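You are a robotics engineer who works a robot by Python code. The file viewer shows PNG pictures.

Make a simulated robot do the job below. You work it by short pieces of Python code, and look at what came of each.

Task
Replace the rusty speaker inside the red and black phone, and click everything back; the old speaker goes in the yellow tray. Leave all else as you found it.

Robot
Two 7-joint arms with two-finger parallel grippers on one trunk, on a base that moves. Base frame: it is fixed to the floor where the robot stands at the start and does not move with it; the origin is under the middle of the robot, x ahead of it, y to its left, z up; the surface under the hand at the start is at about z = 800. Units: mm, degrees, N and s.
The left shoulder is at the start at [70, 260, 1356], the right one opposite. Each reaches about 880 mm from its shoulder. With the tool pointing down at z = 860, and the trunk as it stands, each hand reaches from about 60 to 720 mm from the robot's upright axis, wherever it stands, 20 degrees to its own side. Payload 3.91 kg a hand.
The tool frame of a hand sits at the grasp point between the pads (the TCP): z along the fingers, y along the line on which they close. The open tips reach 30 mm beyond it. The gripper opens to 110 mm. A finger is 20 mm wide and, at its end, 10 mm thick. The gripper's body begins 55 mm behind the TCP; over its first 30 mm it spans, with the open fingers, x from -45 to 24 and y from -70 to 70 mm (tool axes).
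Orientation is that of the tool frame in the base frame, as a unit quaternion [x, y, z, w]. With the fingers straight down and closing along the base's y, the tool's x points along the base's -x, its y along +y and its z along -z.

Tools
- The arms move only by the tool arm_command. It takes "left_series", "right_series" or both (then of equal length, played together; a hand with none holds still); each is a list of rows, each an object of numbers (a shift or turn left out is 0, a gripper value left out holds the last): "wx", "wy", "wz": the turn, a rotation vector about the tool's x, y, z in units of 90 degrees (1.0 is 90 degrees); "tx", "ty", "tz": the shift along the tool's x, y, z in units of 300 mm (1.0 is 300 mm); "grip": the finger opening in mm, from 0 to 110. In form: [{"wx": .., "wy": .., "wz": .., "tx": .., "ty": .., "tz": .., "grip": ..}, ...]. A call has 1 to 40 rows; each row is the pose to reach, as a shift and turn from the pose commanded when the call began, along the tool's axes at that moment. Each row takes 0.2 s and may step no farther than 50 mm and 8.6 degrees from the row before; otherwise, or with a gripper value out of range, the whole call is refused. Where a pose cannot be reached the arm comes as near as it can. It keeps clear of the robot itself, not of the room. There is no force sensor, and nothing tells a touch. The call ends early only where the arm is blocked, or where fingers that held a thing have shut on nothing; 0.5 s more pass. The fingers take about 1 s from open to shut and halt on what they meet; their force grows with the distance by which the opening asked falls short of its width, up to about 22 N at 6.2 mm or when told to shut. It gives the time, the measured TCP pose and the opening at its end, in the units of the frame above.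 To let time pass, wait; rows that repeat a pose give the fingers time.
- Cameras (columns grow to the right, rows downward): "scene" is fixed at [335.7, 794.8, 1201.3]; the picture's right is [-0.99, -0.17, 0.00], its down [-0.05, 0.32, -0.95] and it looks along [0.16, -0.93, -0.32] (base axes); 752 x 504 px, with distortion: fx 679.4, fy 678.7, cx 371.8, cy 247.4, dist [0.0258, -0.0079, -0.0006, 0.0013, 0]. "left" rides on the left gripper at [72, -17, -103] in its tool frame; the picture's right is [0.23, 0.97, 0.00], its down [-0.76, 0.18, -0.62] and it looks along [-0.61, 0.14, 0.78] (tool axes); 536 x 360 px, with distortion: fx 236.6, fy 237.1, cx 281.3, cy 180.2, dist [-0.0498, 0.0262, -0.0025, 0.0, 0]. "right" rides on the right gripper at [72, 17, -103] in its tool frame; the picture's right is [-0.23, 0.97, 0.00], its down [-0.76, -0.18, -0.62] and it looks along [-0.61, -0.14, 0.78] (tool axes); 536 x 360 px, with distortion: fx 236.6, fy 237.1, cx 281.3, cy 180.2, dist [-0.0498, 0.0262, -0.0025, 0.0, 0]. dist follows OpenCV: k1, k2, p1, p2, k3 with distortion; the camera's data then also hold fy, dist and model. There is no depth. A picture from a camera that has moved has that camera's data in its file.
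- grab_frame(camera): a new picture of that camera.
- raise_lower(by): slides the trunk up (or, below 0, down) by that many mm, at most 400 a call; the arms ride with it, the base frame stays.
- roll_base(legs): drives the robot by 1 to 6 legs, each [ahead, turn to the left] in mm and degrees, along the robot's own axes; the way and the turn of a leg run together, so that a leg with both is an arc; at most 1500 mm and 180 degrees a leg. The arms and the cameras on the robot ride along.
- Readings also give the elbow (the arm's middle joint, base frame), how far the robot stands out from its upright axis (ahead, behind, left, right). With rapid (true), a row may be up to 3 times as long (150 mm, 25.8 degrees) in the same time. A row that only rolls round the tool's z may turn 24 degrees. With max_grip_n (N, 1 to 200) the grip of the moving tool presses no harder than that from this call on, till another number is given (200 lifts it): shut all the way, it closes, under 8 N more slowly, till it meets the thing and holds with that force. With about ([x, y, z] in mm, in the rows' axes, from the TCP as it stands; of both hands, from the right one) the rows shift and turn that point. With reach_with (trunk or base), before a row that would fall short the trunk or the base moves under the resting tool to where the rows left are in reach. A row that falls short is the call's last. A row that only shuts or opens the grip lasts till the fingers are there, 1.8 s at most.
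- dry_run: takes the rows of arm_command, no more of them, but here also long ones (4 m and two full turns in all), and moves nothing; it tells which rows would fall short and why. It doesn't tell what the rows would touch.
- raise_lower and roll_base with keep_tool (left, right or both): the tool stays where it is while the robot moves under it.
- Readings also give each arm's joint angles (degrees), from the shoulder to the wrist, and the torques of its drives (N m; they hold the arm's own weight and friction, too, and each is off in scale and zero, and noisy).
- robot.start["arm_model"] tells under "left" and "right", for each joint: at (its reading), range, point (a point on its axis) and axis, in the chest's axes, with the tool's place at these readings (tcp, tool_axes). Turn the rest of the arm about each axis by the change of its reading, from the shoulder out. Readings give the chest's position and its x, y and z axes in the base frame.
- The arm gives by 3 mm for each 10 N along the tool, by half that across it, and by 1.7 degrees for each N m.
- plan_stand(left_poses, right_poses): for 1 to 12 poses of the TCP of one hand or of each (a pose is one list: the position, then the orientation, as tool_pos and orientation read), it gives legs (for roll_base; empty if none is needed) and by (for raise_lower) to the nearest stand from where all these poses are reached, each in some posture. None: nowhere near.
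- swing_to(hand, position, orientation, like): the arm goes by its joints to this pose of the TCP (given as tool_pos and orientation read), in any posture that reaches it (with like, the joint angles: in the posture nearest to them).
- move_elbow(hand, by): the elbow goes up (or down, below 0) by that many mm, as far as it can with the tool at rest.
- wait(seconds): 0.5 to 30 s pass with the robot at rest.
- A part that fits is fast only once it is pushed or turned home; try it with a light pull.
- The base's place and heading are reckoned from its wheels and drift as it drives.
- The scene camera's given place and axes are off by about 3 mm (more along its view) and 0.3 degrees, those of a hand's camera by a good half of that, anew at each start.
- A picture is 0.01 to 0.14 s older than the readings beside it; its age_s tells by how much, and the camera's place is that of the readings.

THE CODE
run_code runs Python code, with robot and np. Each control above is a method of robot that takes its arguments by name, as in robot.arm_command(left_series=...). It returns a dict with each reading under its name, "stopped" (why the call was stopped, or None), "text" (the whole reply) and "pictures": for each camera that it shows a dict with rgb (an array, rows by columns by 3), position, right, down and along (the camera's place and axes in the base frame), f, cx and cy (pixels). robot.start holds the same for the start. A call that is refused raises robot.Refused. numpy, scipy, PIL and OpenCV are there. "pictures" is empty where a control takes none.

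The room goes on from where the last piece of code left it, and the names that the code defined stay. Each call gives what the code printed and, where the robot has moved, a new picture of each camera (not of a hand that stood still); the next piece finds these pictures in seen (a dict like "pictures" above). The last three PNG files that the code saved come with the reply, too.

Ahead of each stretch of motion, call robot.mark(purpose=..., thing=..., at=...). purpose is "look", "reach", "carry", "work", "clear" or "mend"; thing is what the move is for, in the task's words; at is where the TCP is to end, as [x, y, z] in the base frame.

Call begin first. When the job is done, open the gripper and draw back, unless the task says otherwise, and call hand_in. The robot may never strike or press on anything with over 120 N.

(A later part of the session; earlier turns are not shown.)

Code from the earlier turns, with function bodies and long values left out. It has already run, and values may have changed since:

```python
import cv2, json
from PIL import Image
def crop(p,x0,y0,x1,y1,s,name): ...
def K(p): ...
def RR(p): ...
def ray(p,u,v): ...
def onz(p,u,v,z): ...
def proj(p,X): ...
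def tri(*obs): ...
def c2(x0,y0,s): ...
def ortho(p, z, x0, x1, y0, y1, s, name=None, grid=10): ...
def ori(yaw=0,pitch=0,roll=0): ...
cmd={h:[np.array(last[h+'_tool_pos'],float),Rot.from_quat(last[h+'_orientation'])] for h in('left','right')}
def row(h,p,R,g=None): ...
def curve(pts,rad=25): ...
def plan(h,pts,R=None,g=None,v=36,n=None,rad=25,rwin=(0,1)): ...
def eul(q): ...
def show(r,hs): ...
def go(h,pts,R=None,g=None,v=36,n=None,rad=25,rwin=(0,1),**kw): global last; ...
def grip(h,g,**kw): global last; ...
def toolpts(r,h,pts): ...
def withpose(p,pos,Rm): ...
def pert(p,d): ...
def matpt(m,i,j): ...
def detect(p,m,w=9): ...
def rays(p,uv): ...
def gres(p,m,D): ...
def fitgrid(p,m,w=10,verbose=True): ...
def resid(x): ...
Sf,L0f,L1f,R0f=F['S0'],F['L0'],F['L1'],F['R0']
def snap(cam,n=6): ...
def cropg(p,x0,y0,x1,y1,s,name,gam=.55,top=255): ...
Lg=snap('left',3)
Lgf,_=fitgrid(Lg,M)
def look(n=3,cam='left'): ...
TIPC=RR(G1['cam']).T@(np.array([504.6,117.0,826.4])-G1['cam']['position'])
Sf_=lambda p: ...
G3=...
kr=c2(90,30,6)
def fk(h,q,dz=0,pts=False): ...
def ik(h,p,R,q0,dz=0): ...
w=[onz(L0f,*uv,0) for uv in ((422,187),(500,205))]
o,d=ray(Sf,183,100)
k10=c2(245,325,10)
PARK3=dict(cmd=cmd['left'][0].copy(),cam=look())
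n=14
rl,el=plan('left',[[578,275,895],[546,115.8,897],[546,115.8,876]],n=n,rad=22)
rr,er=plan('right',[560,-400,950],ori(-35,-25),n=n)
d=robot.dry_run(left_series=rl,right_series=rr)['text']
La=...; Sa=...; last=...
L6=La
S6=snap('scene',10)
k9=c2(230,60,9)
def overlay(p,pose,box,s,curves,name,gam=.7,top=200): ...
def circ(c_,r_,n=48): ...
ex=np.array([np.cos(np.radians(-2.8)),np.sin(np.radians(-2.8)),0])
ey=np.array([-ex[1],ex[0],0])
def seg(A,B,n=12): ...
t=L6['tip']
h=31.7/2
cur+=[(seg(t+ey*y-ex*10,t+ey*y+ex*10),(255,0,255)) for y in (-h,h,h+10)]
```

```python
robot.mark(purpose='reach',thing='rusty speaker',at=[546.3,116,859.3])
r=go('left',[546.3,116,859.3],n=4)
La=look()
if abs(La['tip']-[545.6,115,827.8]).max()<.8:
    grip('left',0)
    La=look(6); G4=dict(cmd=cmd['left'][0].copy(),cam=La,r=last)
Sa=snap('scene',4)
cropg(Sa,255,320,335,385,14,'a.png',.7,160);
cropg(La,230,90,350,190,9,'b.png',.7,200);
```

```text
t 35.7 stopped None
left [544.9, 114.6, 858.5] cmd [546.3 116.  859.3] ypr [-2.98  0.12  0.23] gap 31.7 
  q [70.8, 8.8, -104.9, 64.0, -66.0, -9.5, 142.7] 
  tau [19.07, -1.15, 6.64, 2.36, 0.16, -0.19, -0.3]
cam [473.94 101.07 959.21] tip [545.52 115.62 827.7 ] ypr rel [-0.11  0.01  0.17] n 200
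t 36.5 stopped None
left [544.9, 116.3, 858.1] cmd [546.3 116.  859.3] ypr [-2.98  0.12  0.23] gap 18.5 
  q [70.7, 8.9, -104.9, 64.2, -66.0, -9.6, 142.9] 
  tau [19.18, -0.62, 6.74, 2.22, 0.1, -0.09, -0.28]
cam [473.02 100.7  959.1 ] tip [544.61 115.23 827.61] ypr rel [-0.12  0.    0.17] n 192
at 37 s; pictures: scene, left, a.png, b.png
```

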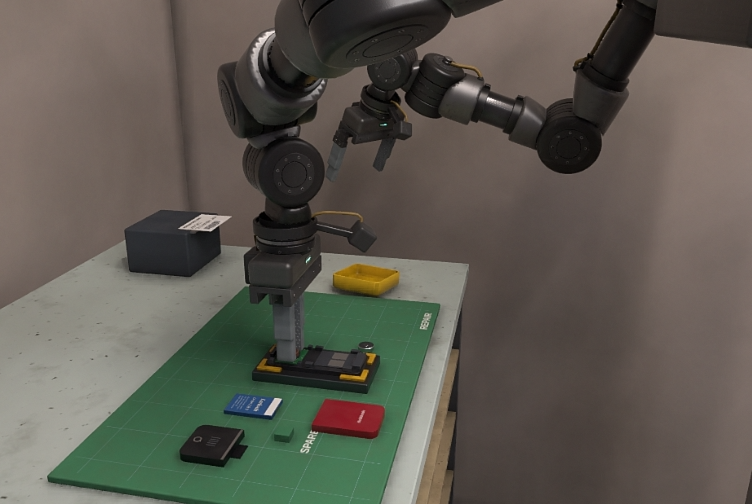

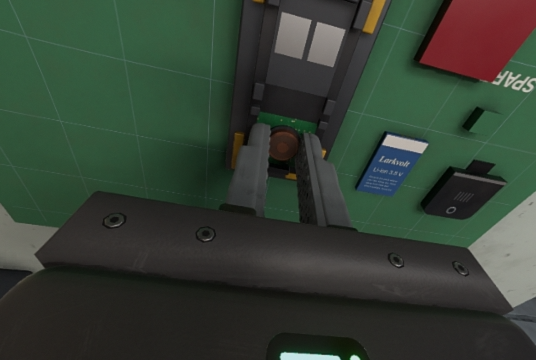

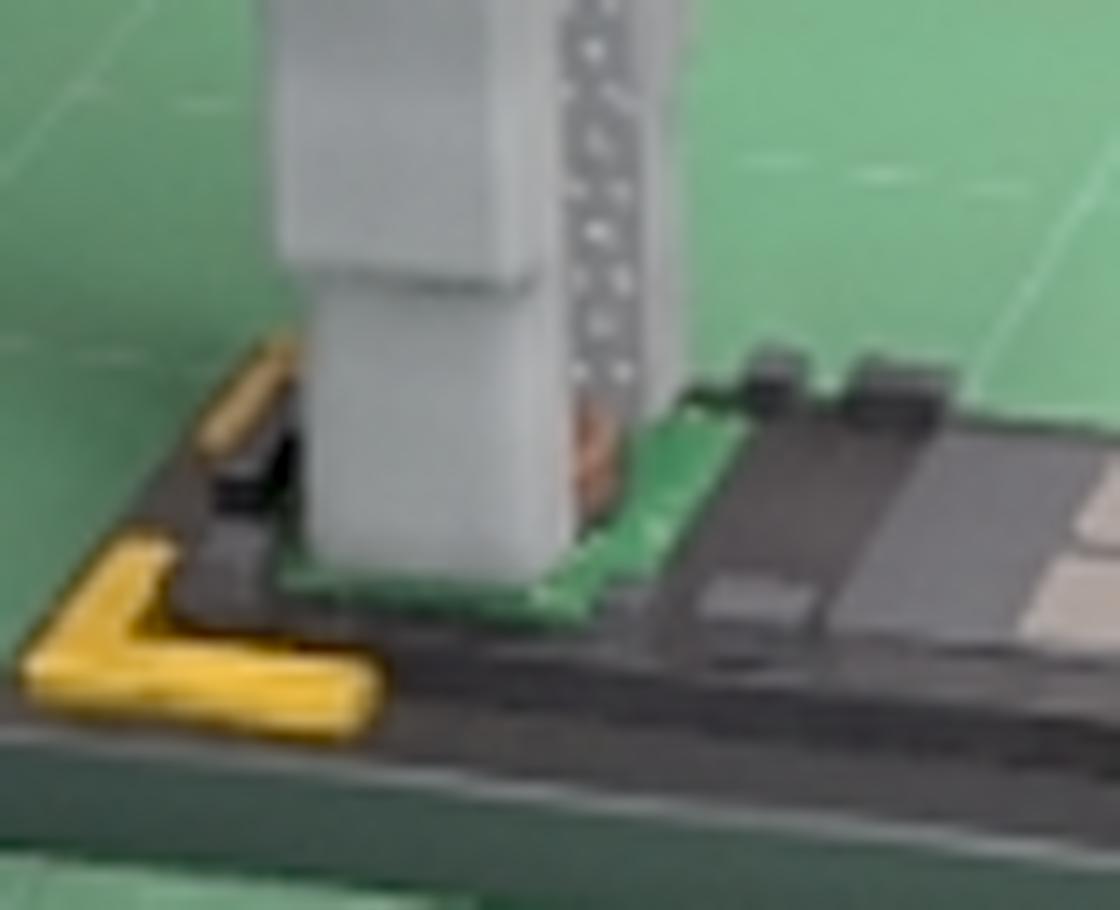

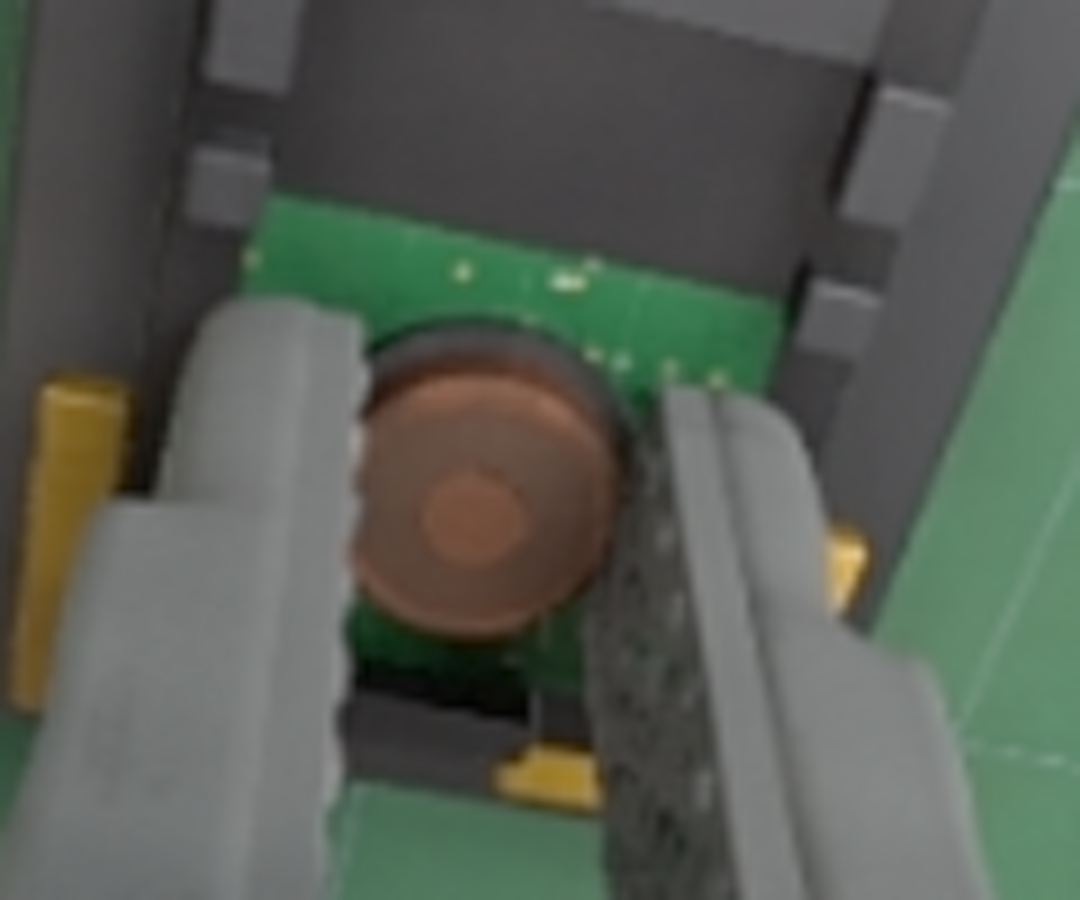

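```python
robot.mark(purpose='work',thing='rusty speaker',at=[546,116,880])
r=go('left',[546,116,880],n=6)
La=look();Sa=snap('scene',4)
cropg(Sa,255,310,335,385,14,'a.png',.7,160);
cropg(La,230,70,350,190,8,'b.png',.7,200);
```

```text
t 38.0 stopped None
left [545.4, 115.0, 879.2] cmd [546. 116. 880.] ypr [-2.98  0.12  0.23] gap 18.5 
  q [73.5, 9.7, -105.3, 68.1, -67.5, -8.6, 146.0] 
  tau [19.7, -0.55, 7.19, 1.98, 0.01, -0.01, -0.27]
cam [473.54 100.04 980.51] tip [545.08 114.57 848.98] ypr rel [-0.11  0.02  0.16] n 240
at 38 s; pictures: scene, left, a.png, b.png
```

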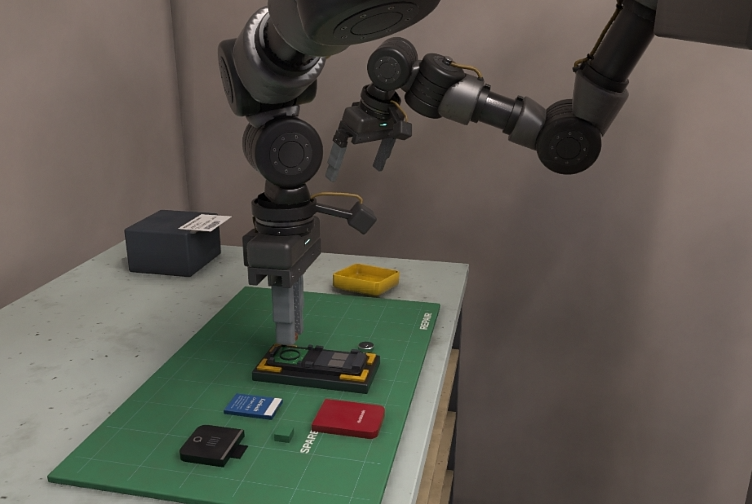

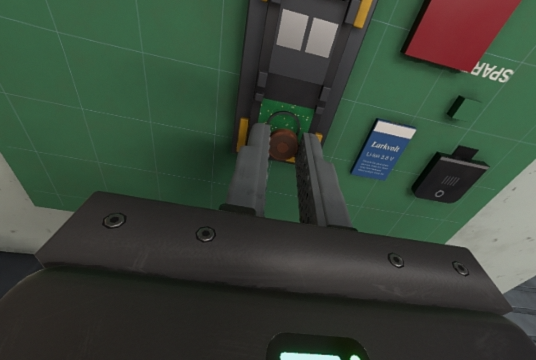

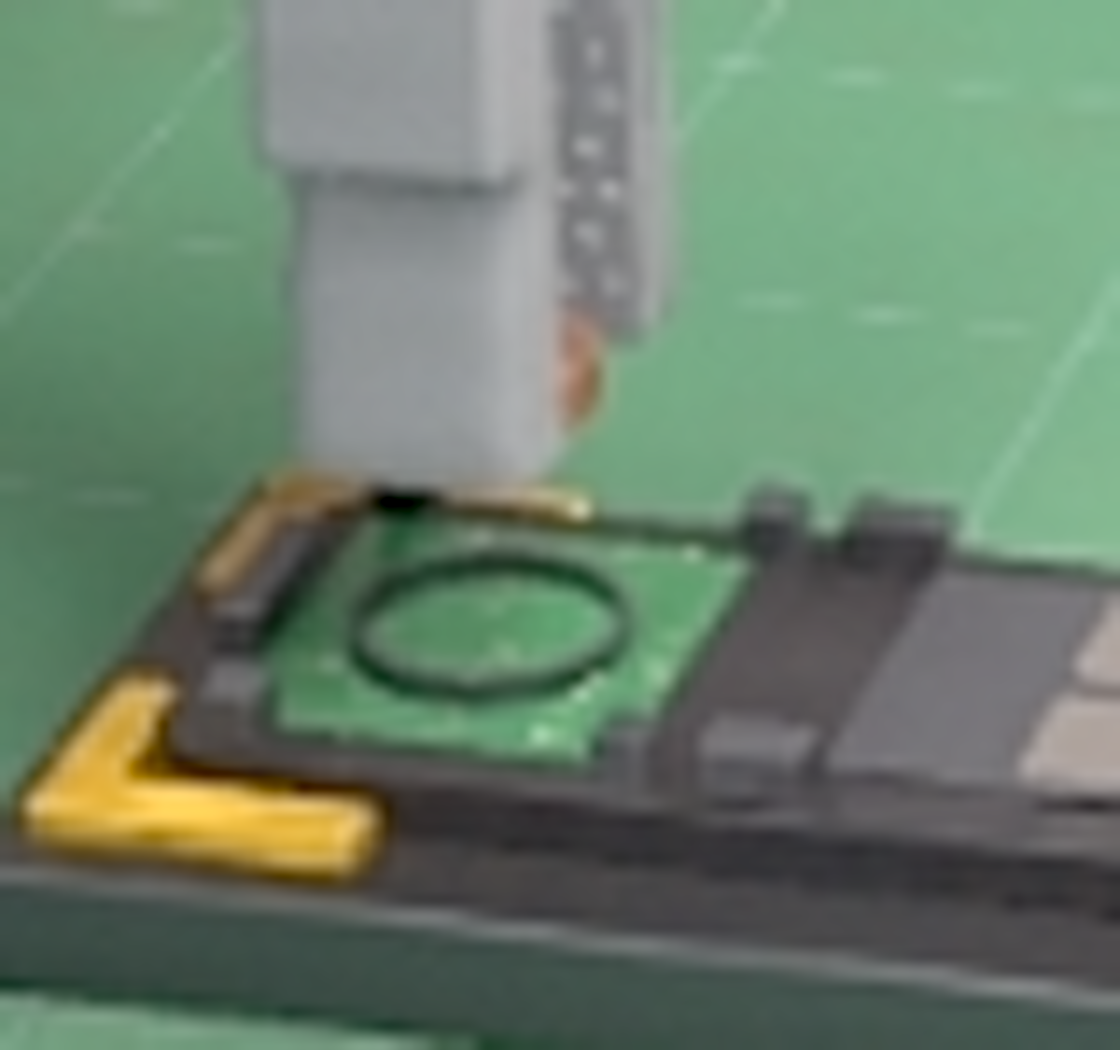

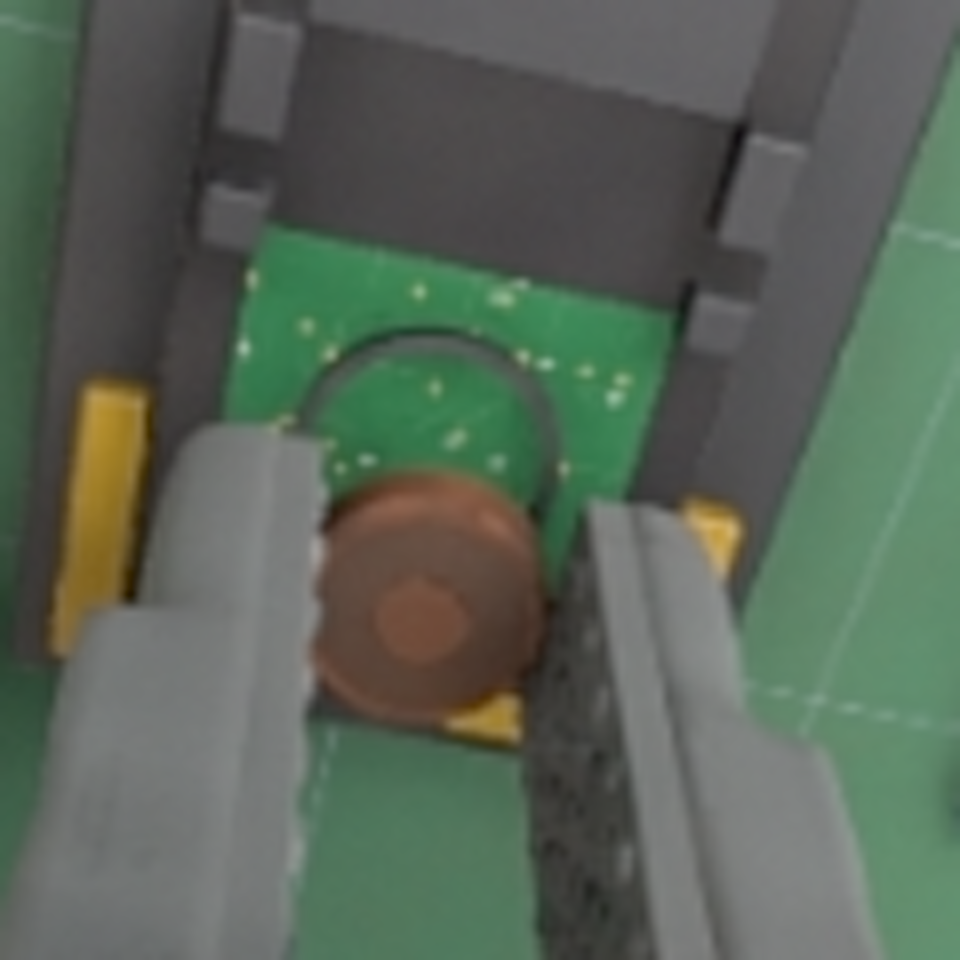

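```python
L7=La;S7=Sa
RT=ori(-30,-16); tcpT=np.array([504,-160,812])-RT.apply([0,0,30])
pts=[[545,112,905],tcpT+[0,8,62],tcpT+[0,0,36]]
rows,_=plan('left',pts,RT,v=40,rad=22)
d=robot.dry_run(left_series=rows+[row('left',tcpT,RT)])['text']; print(d)
if d.startswith('every'):
    robot.mark(purpose='carry',thing='rusty speaker to the yellow tray',at=[float(x) for x in tcpT])
    r=go('left',pts,RT,v=40,rad=22)
    La=snap('left',3);Sa=snap('scene',4)
    cropg(Sa,320,230,420,310,10,'a.png',.7,200);
    cropg(La,170,20,390,200,5,'b.png',.8,255);
```

```text
left hand would fall short: row 13 (row 13: the arm would meet the robot's body; short by 21.0 mm and 0.0 degrees; the last pose is in reach with the trunk moved by -50.0 mm; with reach_with the robot looks for a place from which the rows are in reach)
at 38 s; pictures: scene
```

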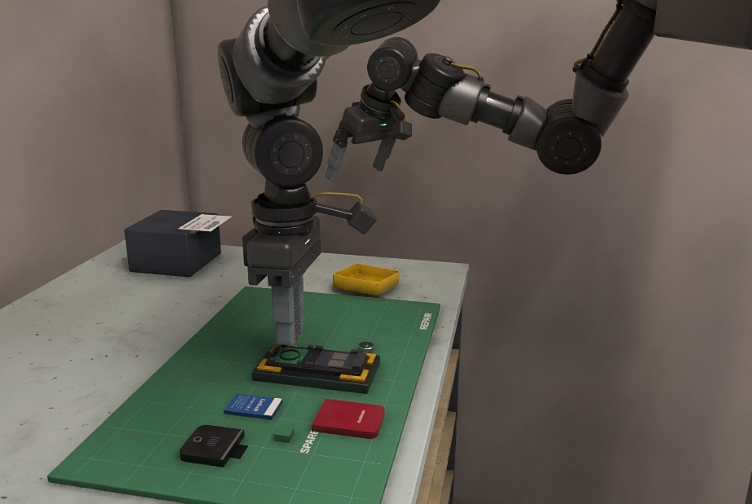

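```python
for yaw,pit,rol in ((-35,-15,0),(-40,-16,0),(-45,-16,0),(-50,-18,0),(-60,-16,0),(-35,-15,-5)):
    RT=ori(yaw,pit,rol); tcpT=np.array([505,-158,809])-RT.apply([0,0,30])
    pts=[[545,112,905],tcpT+[0,8,62],tcpT+[0,0,36]]
    rows,_=plan('left',pts,RT,v=40,rad=22)
    print(yaw,pit,rol,robot.dry_run(left_series=rows+[row('left',tcpT,RT)])['text'][:130])
```

```text
-35 -15 0 left hand would fall short: row 13 (row 13: the arm would meet the robot's body; short by 16.0 mm and 0.0 degrees; the last pose i
-40 -16 0 every row is in reach
-45 -16 0 every row is in reach
-50 -18 0 every row is in reach
-60 -16 0 every row is in reach
-35 -15 -5 every row is in reach
at 38 s; pictures: scene
```

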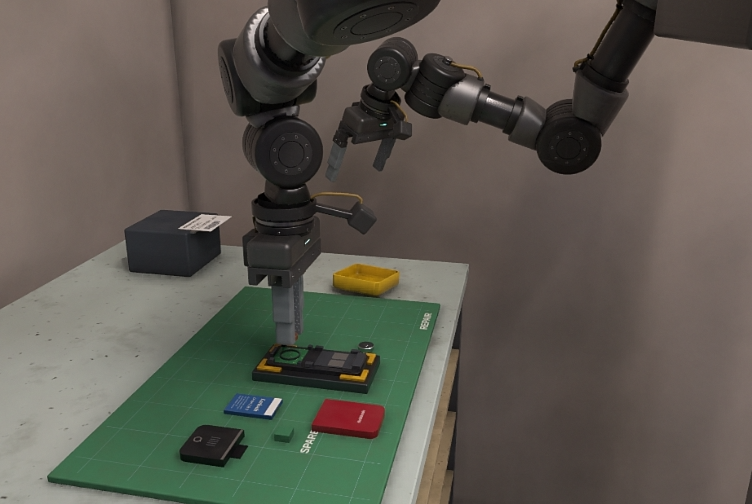

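```python
RT=ori(-45,-16); tcpT=np.array([505,-158,812])-RT.apply([0,0,30])
pts=[[545,112,905],tcpT+[0,8,62],tcpT+[0,0,33]]
robot.mark(purpose='carry',thing='rusty speaker to the yellow tray',at=[float(x) for x in tcpT])
r=go('left',pts,RT,v=40,rad=22)
La=snap('left',3);Sa=snap('scene',4)
cropg(Sa,320,230,420,310,10,'a.png',.7,200);
cropg(La,170,20,390,200,5,'b.png',.8,255);
```

```text
t 40.8 stopped None
left [498.5, -150.4, 873.2] cmd [ 499.2 -152.2  873.8] ypr [-45.26 -15.93   0.04] gap 18.5 
  q [70.5, -19.6, -113.9, 54.0, -51.6, -13.1, 118.8] 
  tau [16.32, -4.94, 6.58, 1.88, 0.66, -0.21, -0.26]
at 41 s; pictures: scene, left, a.png, b.png
```

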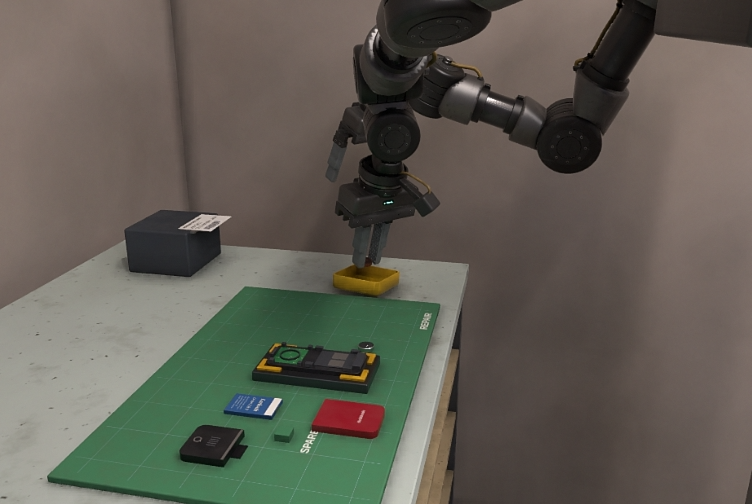

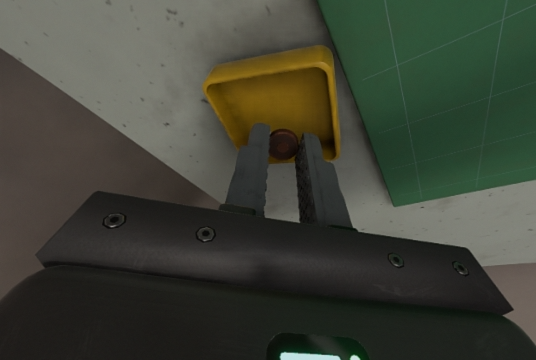

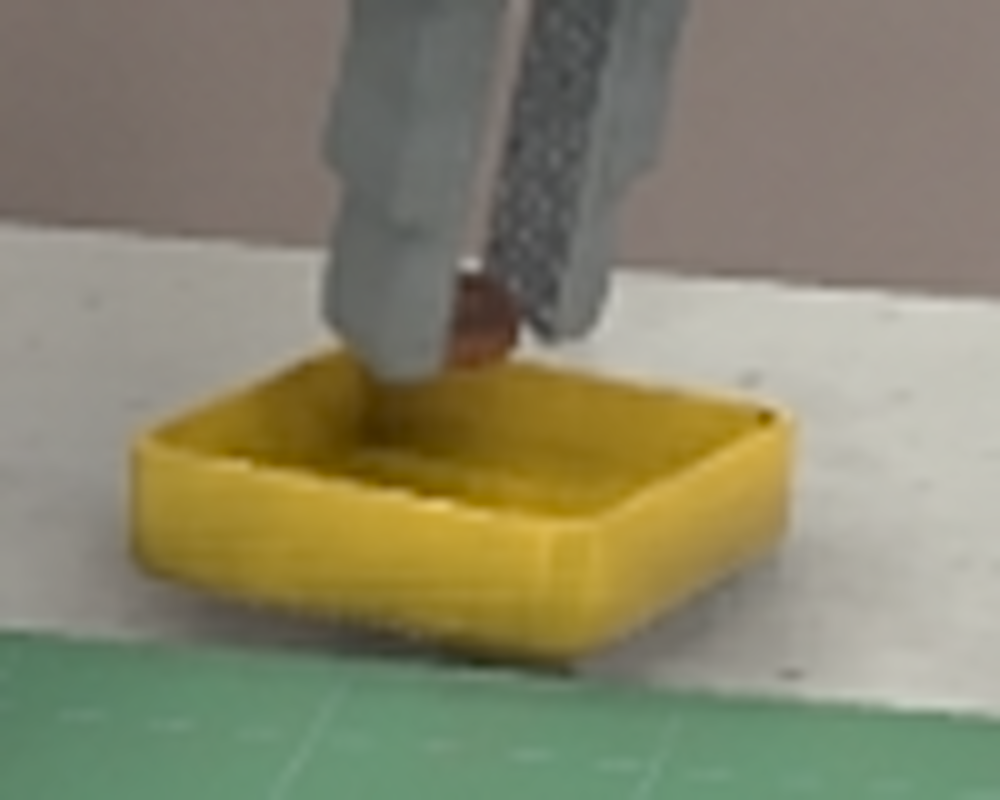

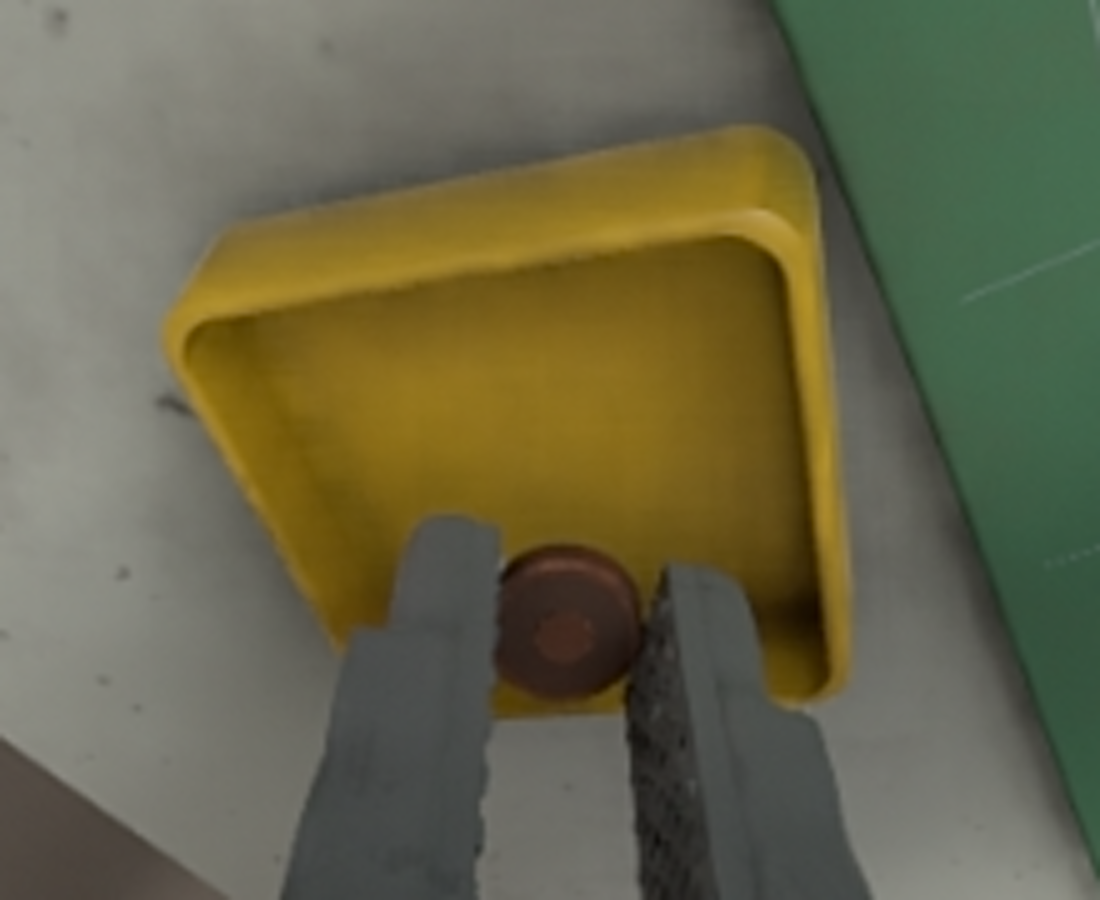

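```python
# mean mount correction of the left camera, in its own axes
def corr(p):
    dR=RR(Lg).T@RR(Lgf); dp=RR(Lg).T@np.array([.4,-1.2,-1.9])
    return withpose(p,p['position']+RR(p)@dp,RR(p)@dR)
L8=corr(La); print('tip',L8['position']+RR(L8)@TIPC)
ka=c2(320,230,10);kb=c2(170,20,5)
print('speck',tri((L8,*kb(172,402)),(R0f,*kr(160,265))),tri((L8,*kb(172,402)),(Sf,*ka(750,380))))
print('speck2',tri((L8,*kb(123,573)),(R0f,*kr(67,431))),tri((L8,*kb(57,20)),(Sf,*ka(792,673))))
print('rim near',tri((L8,*kb(780,232)),(Sf,*ka(572,525))),'rim',tri((L8,*kb(178,335)),(Sf,*ka(788,415))),tri((L8,*kb(830,690)),(Sf,*ka(140,442))))
print('bottom',tri((L8,*kb(778,132)),(Sf,*ka(560,660))))
ims=[ortho(q,826,440,570,-230,-100,3.5) for q in (L8,Sf_(Sa),R0f)]
Image.fromarray(np.hstack(ims)).save('c.png')
```

```text
tip [ 504.02 -156.02  844.26]
speck (array([ 474.1, -213.8,  797.3]), [0.7, 0.7]) (array([ 464.1, -191. ,  826. ]), [0.4, 0.4])
speck2 (array([ 494.7, -249. ,  797.4]), [0.3, 0.3]) (array([ 444.1, -195. ,  775.9]), [13.5, 13.5])
rim near (array([ 480.4, -115.6,  830.6]), [0.2, 0.2]) rim (array([ 458. , -185. ,  823.1]), [0.3, 0.3]) (array([ 550.1, -138.7,  829.9]), [0.3, 0.3])
bottom (array([ 481.3, -114.7,  809.1]), [0.9, 0.9])
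at 41 s; pictures: c.png
```

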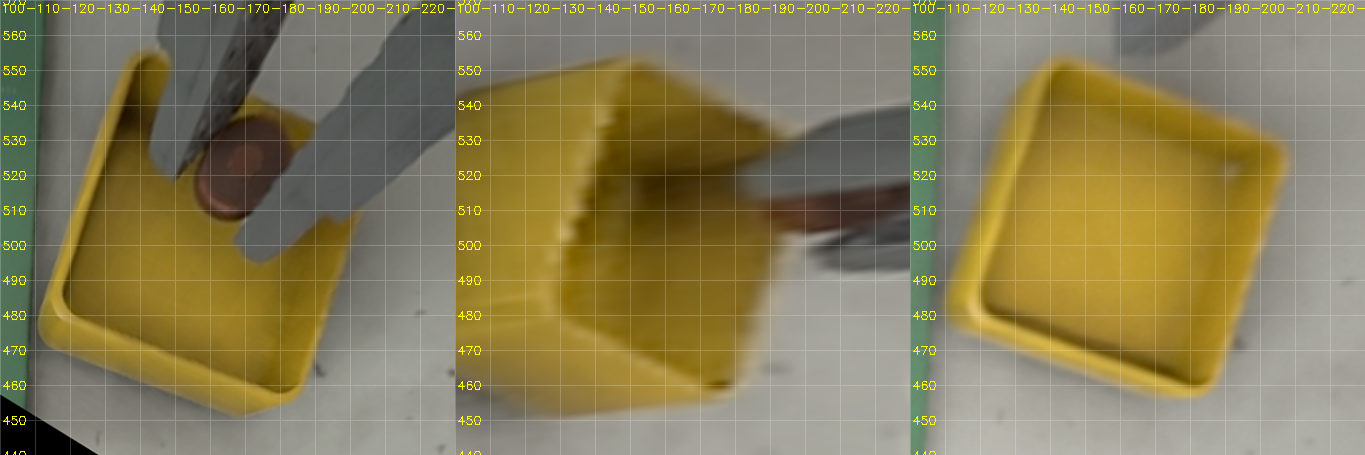

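```python
tcpT=np.array([505.5,-160,813])-RT.apply([0,0,30])
r=go('left',tcpT,n=5)
La=corr(snap('left',2)); print('tip',La['position']+RR(La)@TIPC)
if not r['stopped']:
    robot.mark(purpose='clear',thing='rusty speaker',at=[float(x) for x in tcpT])
    grip('left',30)
La=snap('left',3);Sa=snap('scene',4)
cropg(Sa,320,230,420,310,10,'a.png',.7,200);
cropg(La,170,20,390,200,5,'b.png',.8,255);
# the spare, from earlier pictures
cropg(G3['cam'],150,40,210,100,14,'c.png',.8,200);
```

```text
t 42.2 stopped None
left [500.4, -154.2, 841.8] cmd [ 499.7 -154.2  841.8] ypr [-45.27 -16.03   0.08] gap 18.5 
  q [65.5, -21.5, -114.0, 45.6, -49.1, -12.9, 112.8] 
  tau [15.57, -5.3, 5.29, 1.9, 0.62, -0.28, -0.3]
tip [ 505.17 -159.6   811.44]
t 43.0 stopped None
left [499.9, -154.5, 841.4] cmd [ 499.7 -154.2  841.8] ypr [-45.27 -16.03   0.08] gap 30.5 
  q [65.5, -21.5, -114.1, 45.7, -49.1, -13.0, 112.8] 
  tau [15.58, -5.58, 5.91, 2.12, 0.59, -0.26, -0.25]
at 43 s; pictures: scene, left, a.png, b.png, c.png
```

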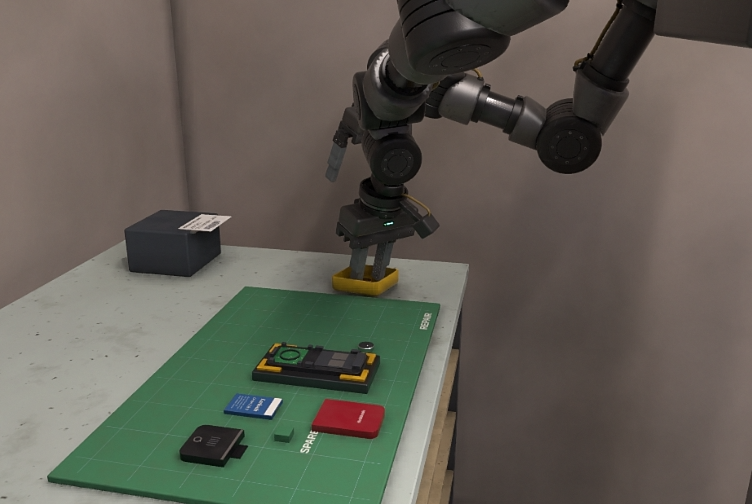

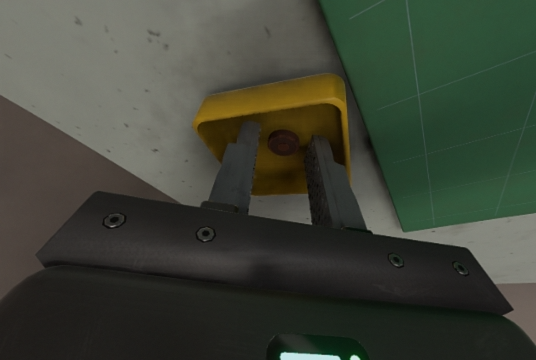

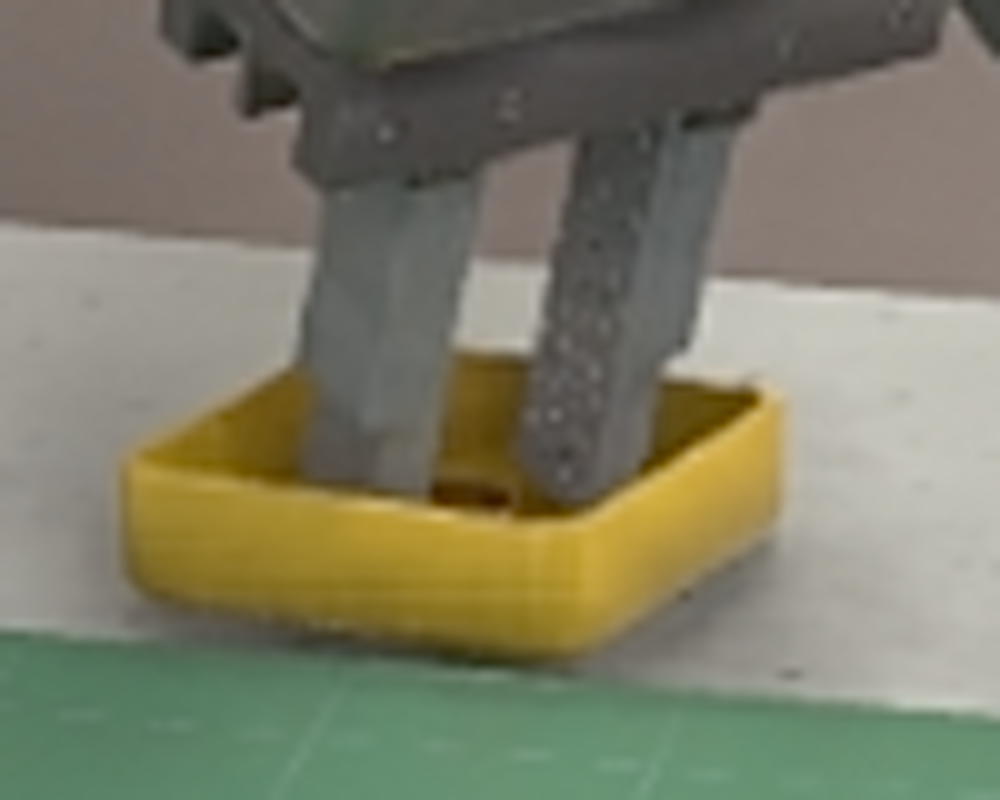

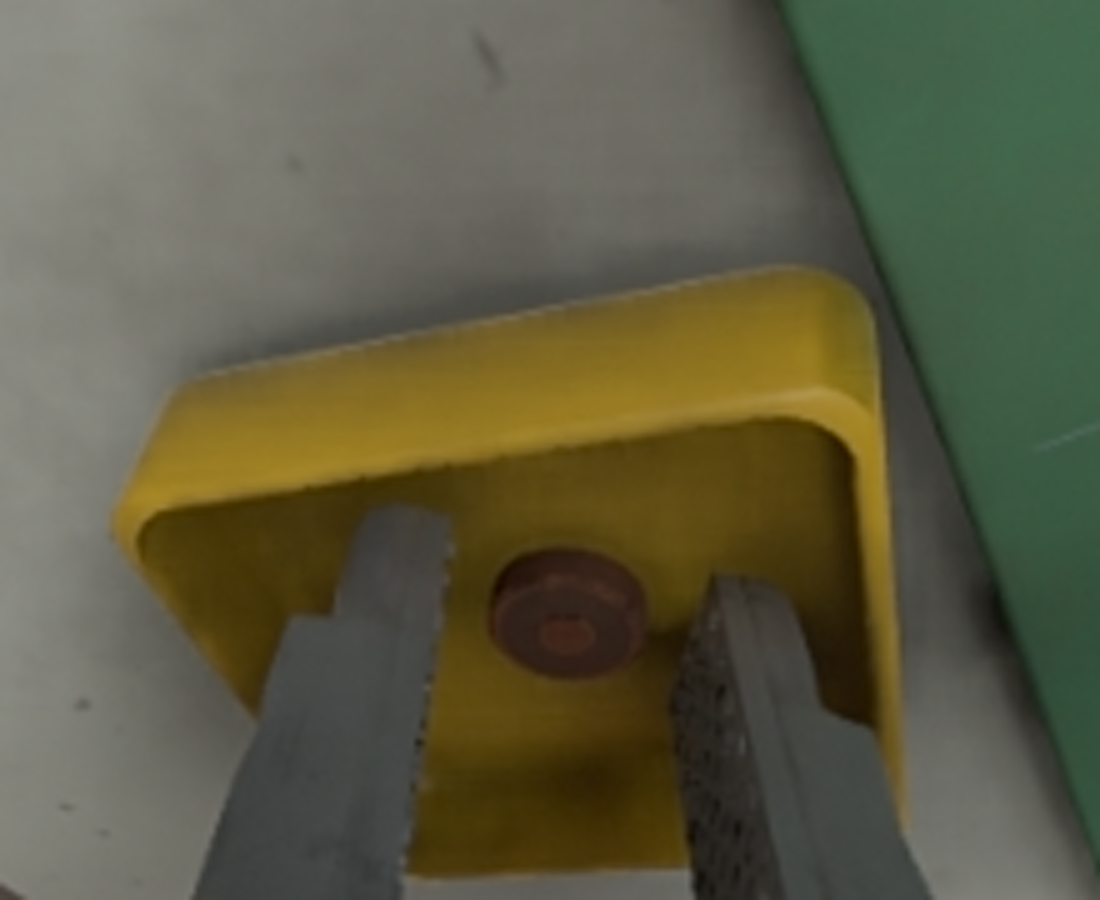

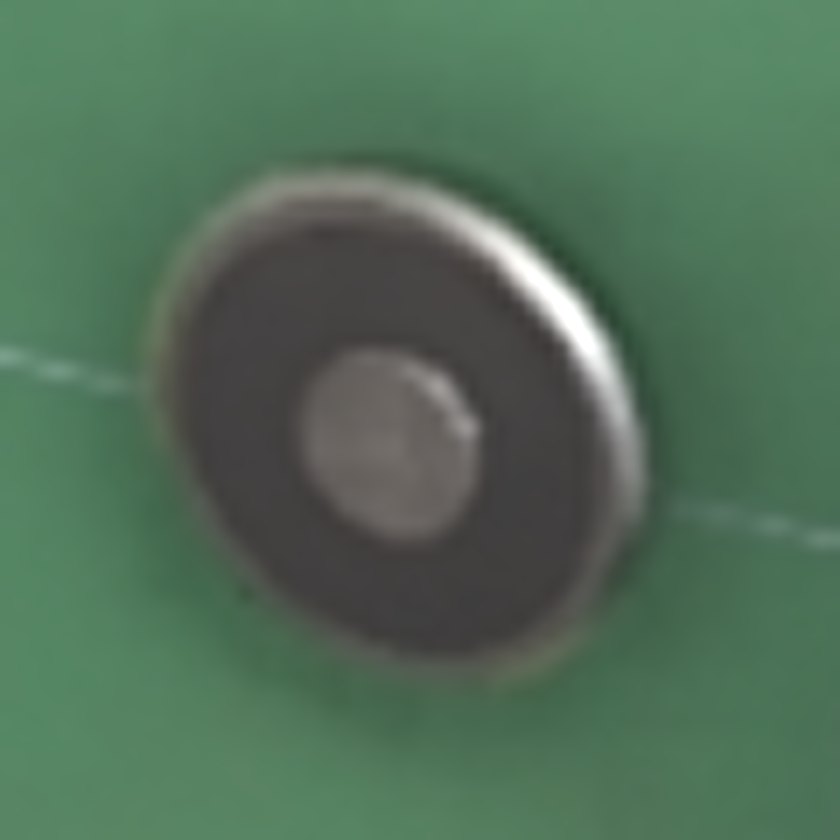

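```python
pts=[tcpT+[-4,4,58],[468,51,895],[468.2,51.3,856]]
rows,end=plan('left',pts,ori(-3),n=15,rad=22,rwin=(.12,.85))
d=robot.dry_run(left_series=rows+[row('left',[468,51,840],ori(-3))])['text']; print(d)
if d.startswith('every'):
    robot.mark(purpose='reach',thing='new speaker',at=[468.2,51.3,841])
    r=go('left',pts,ori(-3),n=15,rad=22,rwin=(.12,.85))
    La=look(5);Sa=snap('scene',4)
    cropg(Sa,320,240,420,370,8,'a.png',.7,200);
    ortho(La,813.6,445,490,28,74,16,'c.png',5);
    kc=c2(150,40,14); print(onz(G3['cam'],*kc(389,446),814))
```

```text
every row is in reach
t 46.3 stopped None
left [465.8, 51.9, 855.0] cmd [468.2  51.3 856. ] ypr [-3.32 -0.11  0.  ] gap 30.5 
  q [67.7, 5.4, -103.7, 78.1, -69.8, -18.5, 158.7] 
  tau [17.49, -2.04, 7.31, 3.73, 0.21, -0.18, -0.22]
cam [394.57  37.79 956.35] tip [466.51  51.21 824.93] ypr rel [-0.49 -0.12 -0.11] n 167
[467.95  50.37 814.  ]
at 46 s; pictures: scene, left, a.png, c.png
```

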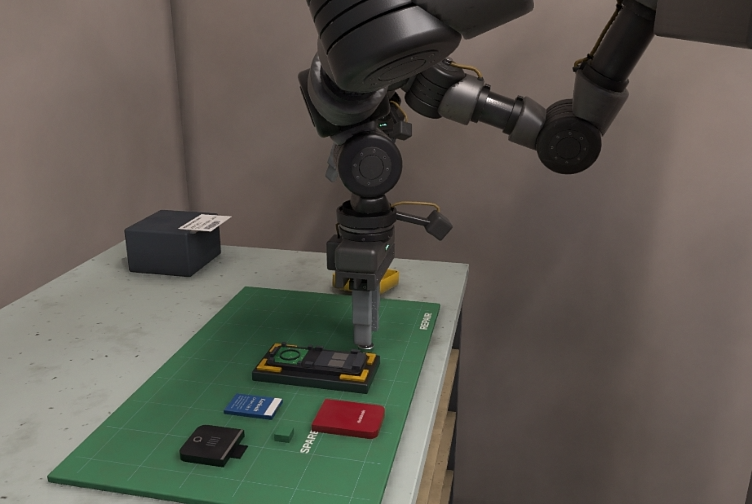

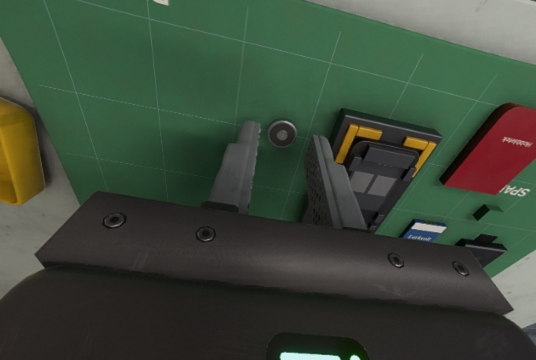

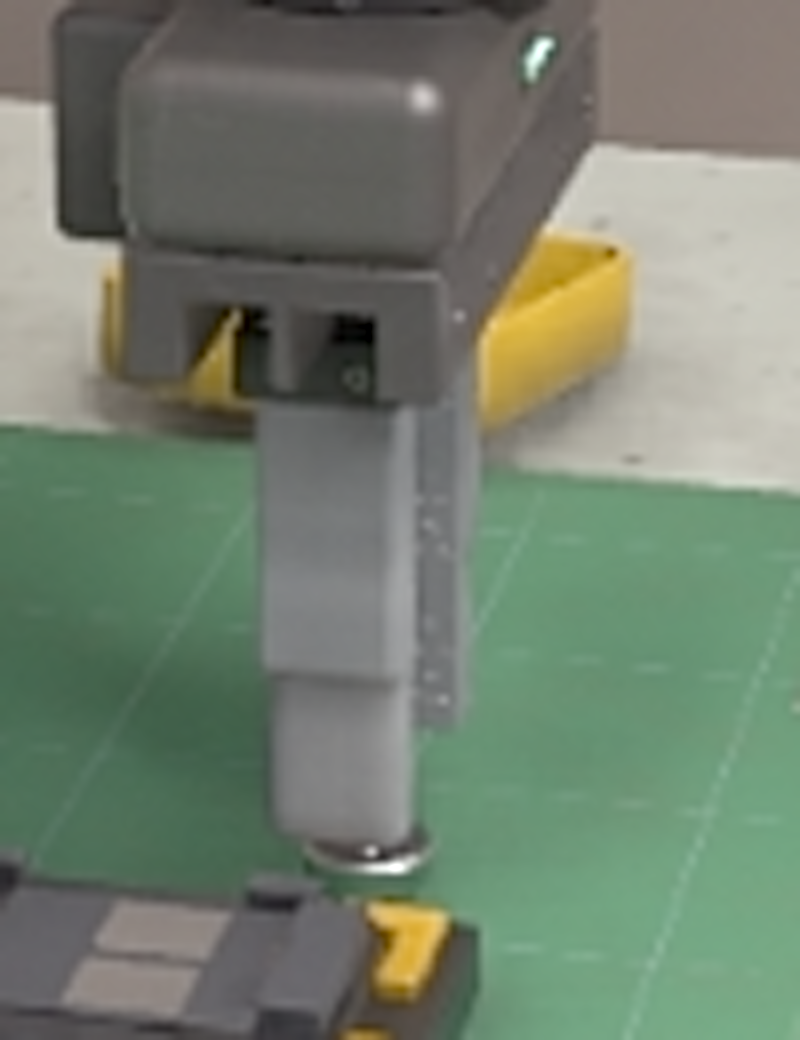

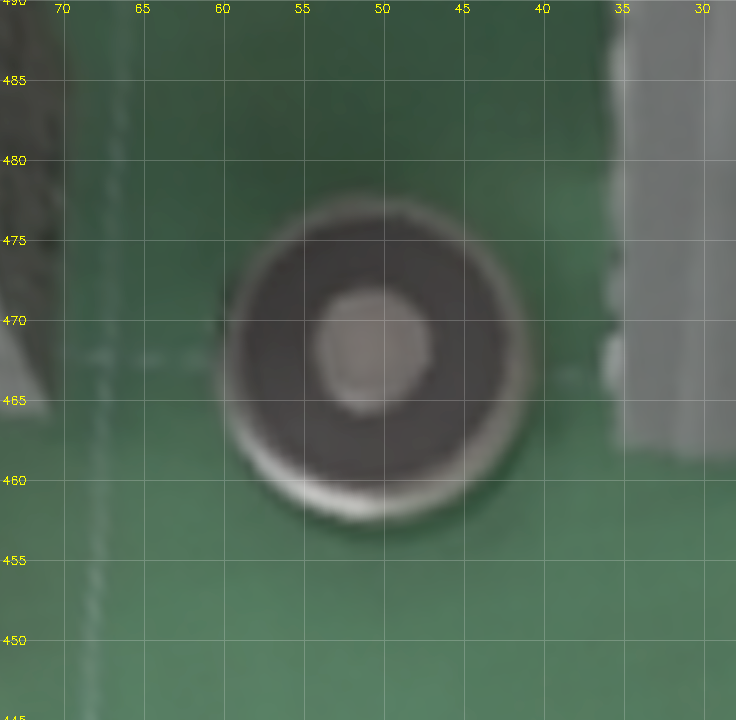

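```python
r=go('left',[468.6,51,840.7],n=4)
La=look()
if abs(La['tip']-[467.4,50.6,809.3])[2]<.6:
    grip('left',0)
    La=look(6); G5=dict(cmd=cmd['left'][0].copy(),cam=La,r=last)
Image.fromarray(np.hstack([cropg(q,255,110,315,175,11,None,.7,200) for q in (G4['cam'],La)])).save('b.png')
```

```text
t 47.6 stopped None
left [467.3, 52.4, 840.1] cmd [468.6  51.  840.7] ypr [-2.98  0.    0.  ] gap 30.5 
  q [66.3, 4.9, -104.3, 75.2, -68.0, -18.8, 156.7] 
  tau [16.78, -1.55, 7.29, 3.75, 0.02, -0.14, -0.22]
cam [395.87  37.7  940.97] tip [467.61  51.53 809.47] ypr rel [-0.1  -0.07 -0.15] n 143
t 48.6 stopped None
left [467.4, 52.3, 839.9] cmd [468.6  51.  840.7] ypr [-2.98  0.    0.  ] gap 18.6 
  q [66.2, 4.9, -104.3, 75.1, -68.0, -18.8, 156.6] 
  tau [17.3, -2.53, 7.11, 3.1, 0.03, -0.1, -0.21]
cam [396.03  37.61 940.8 ] tip [467.69  51.44 809.26] ypr rel [-0.09 -0.04 -0.15] n 141
at 49 s; pictures: scene, left, b.png
```

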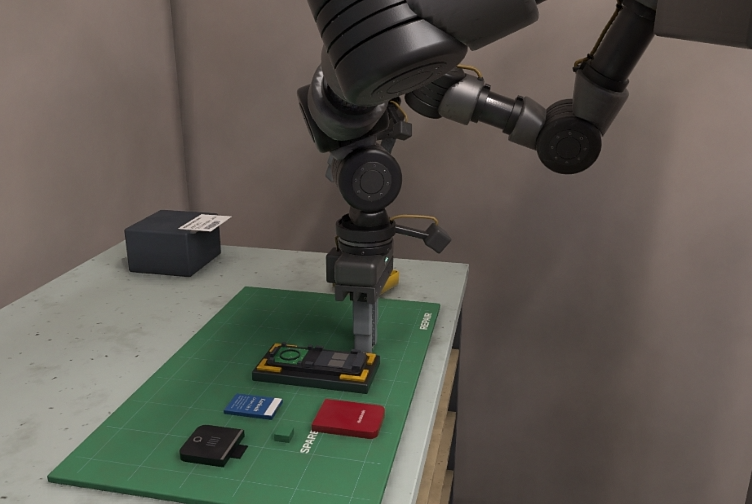

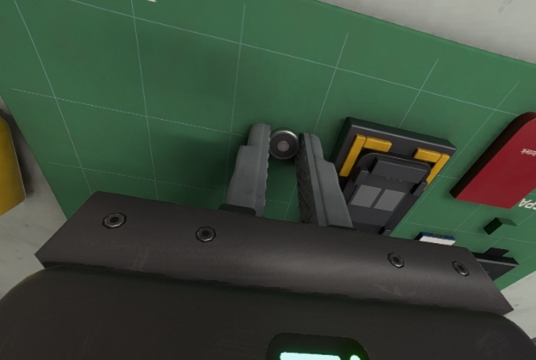

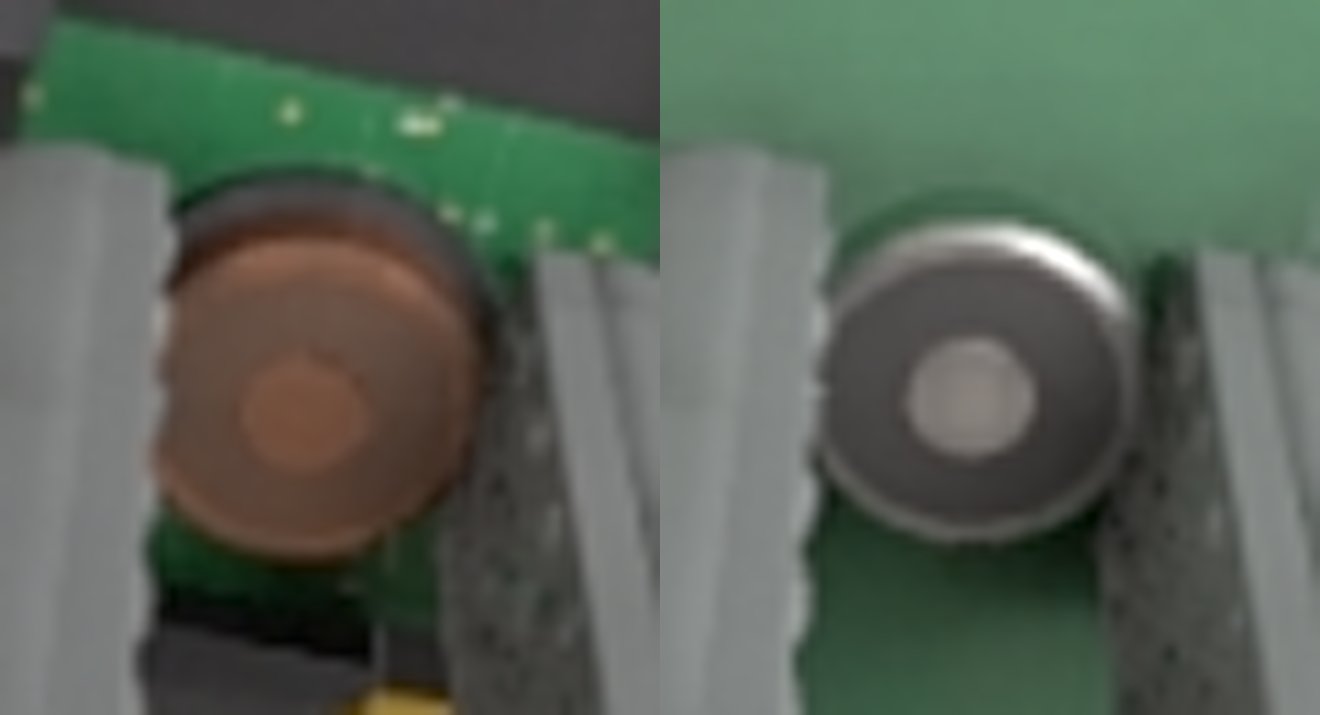

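```python
robot.mark(purpose='carry',thing='new speaker into its seat',at=[546.5,115.9,859.3])
r=go('left',[[468.6,51,888],[546.6,115.9,888],[546.6,115.9,865]],rad=18,v=28)
La=look(6);Sa=snap('scene',4)
Image.fromarray(np.hstack([cropg(q,255,110,315,175,11,None,.7,200) for q in (G4['cam'],La)])).save('b.png')
cropg(Sa,255,320,335,385,14,'a.png',.7,160);
```

```text
t 50.8 stopped None
left [546.9, 115.6, 863.4] cmd [546.6 115.9 865. ] ypr [-2.98  0.    0.  ] gap 18.6 
  q [70.8, 9.2, -103.6, 64.6, -66.8, -10.1, 142.7] 
  tau [19.0, -1.08, 6.67, 2.46, 0.15, -0.18, -0.23]
cam [474.48 100.59 964.43] tip [546.35 114.54 833.02] ypr rel [-0.09 -0.13 -0.1 ] n 205
at 51 s; pictures: scene, left, b.png, a.png
```

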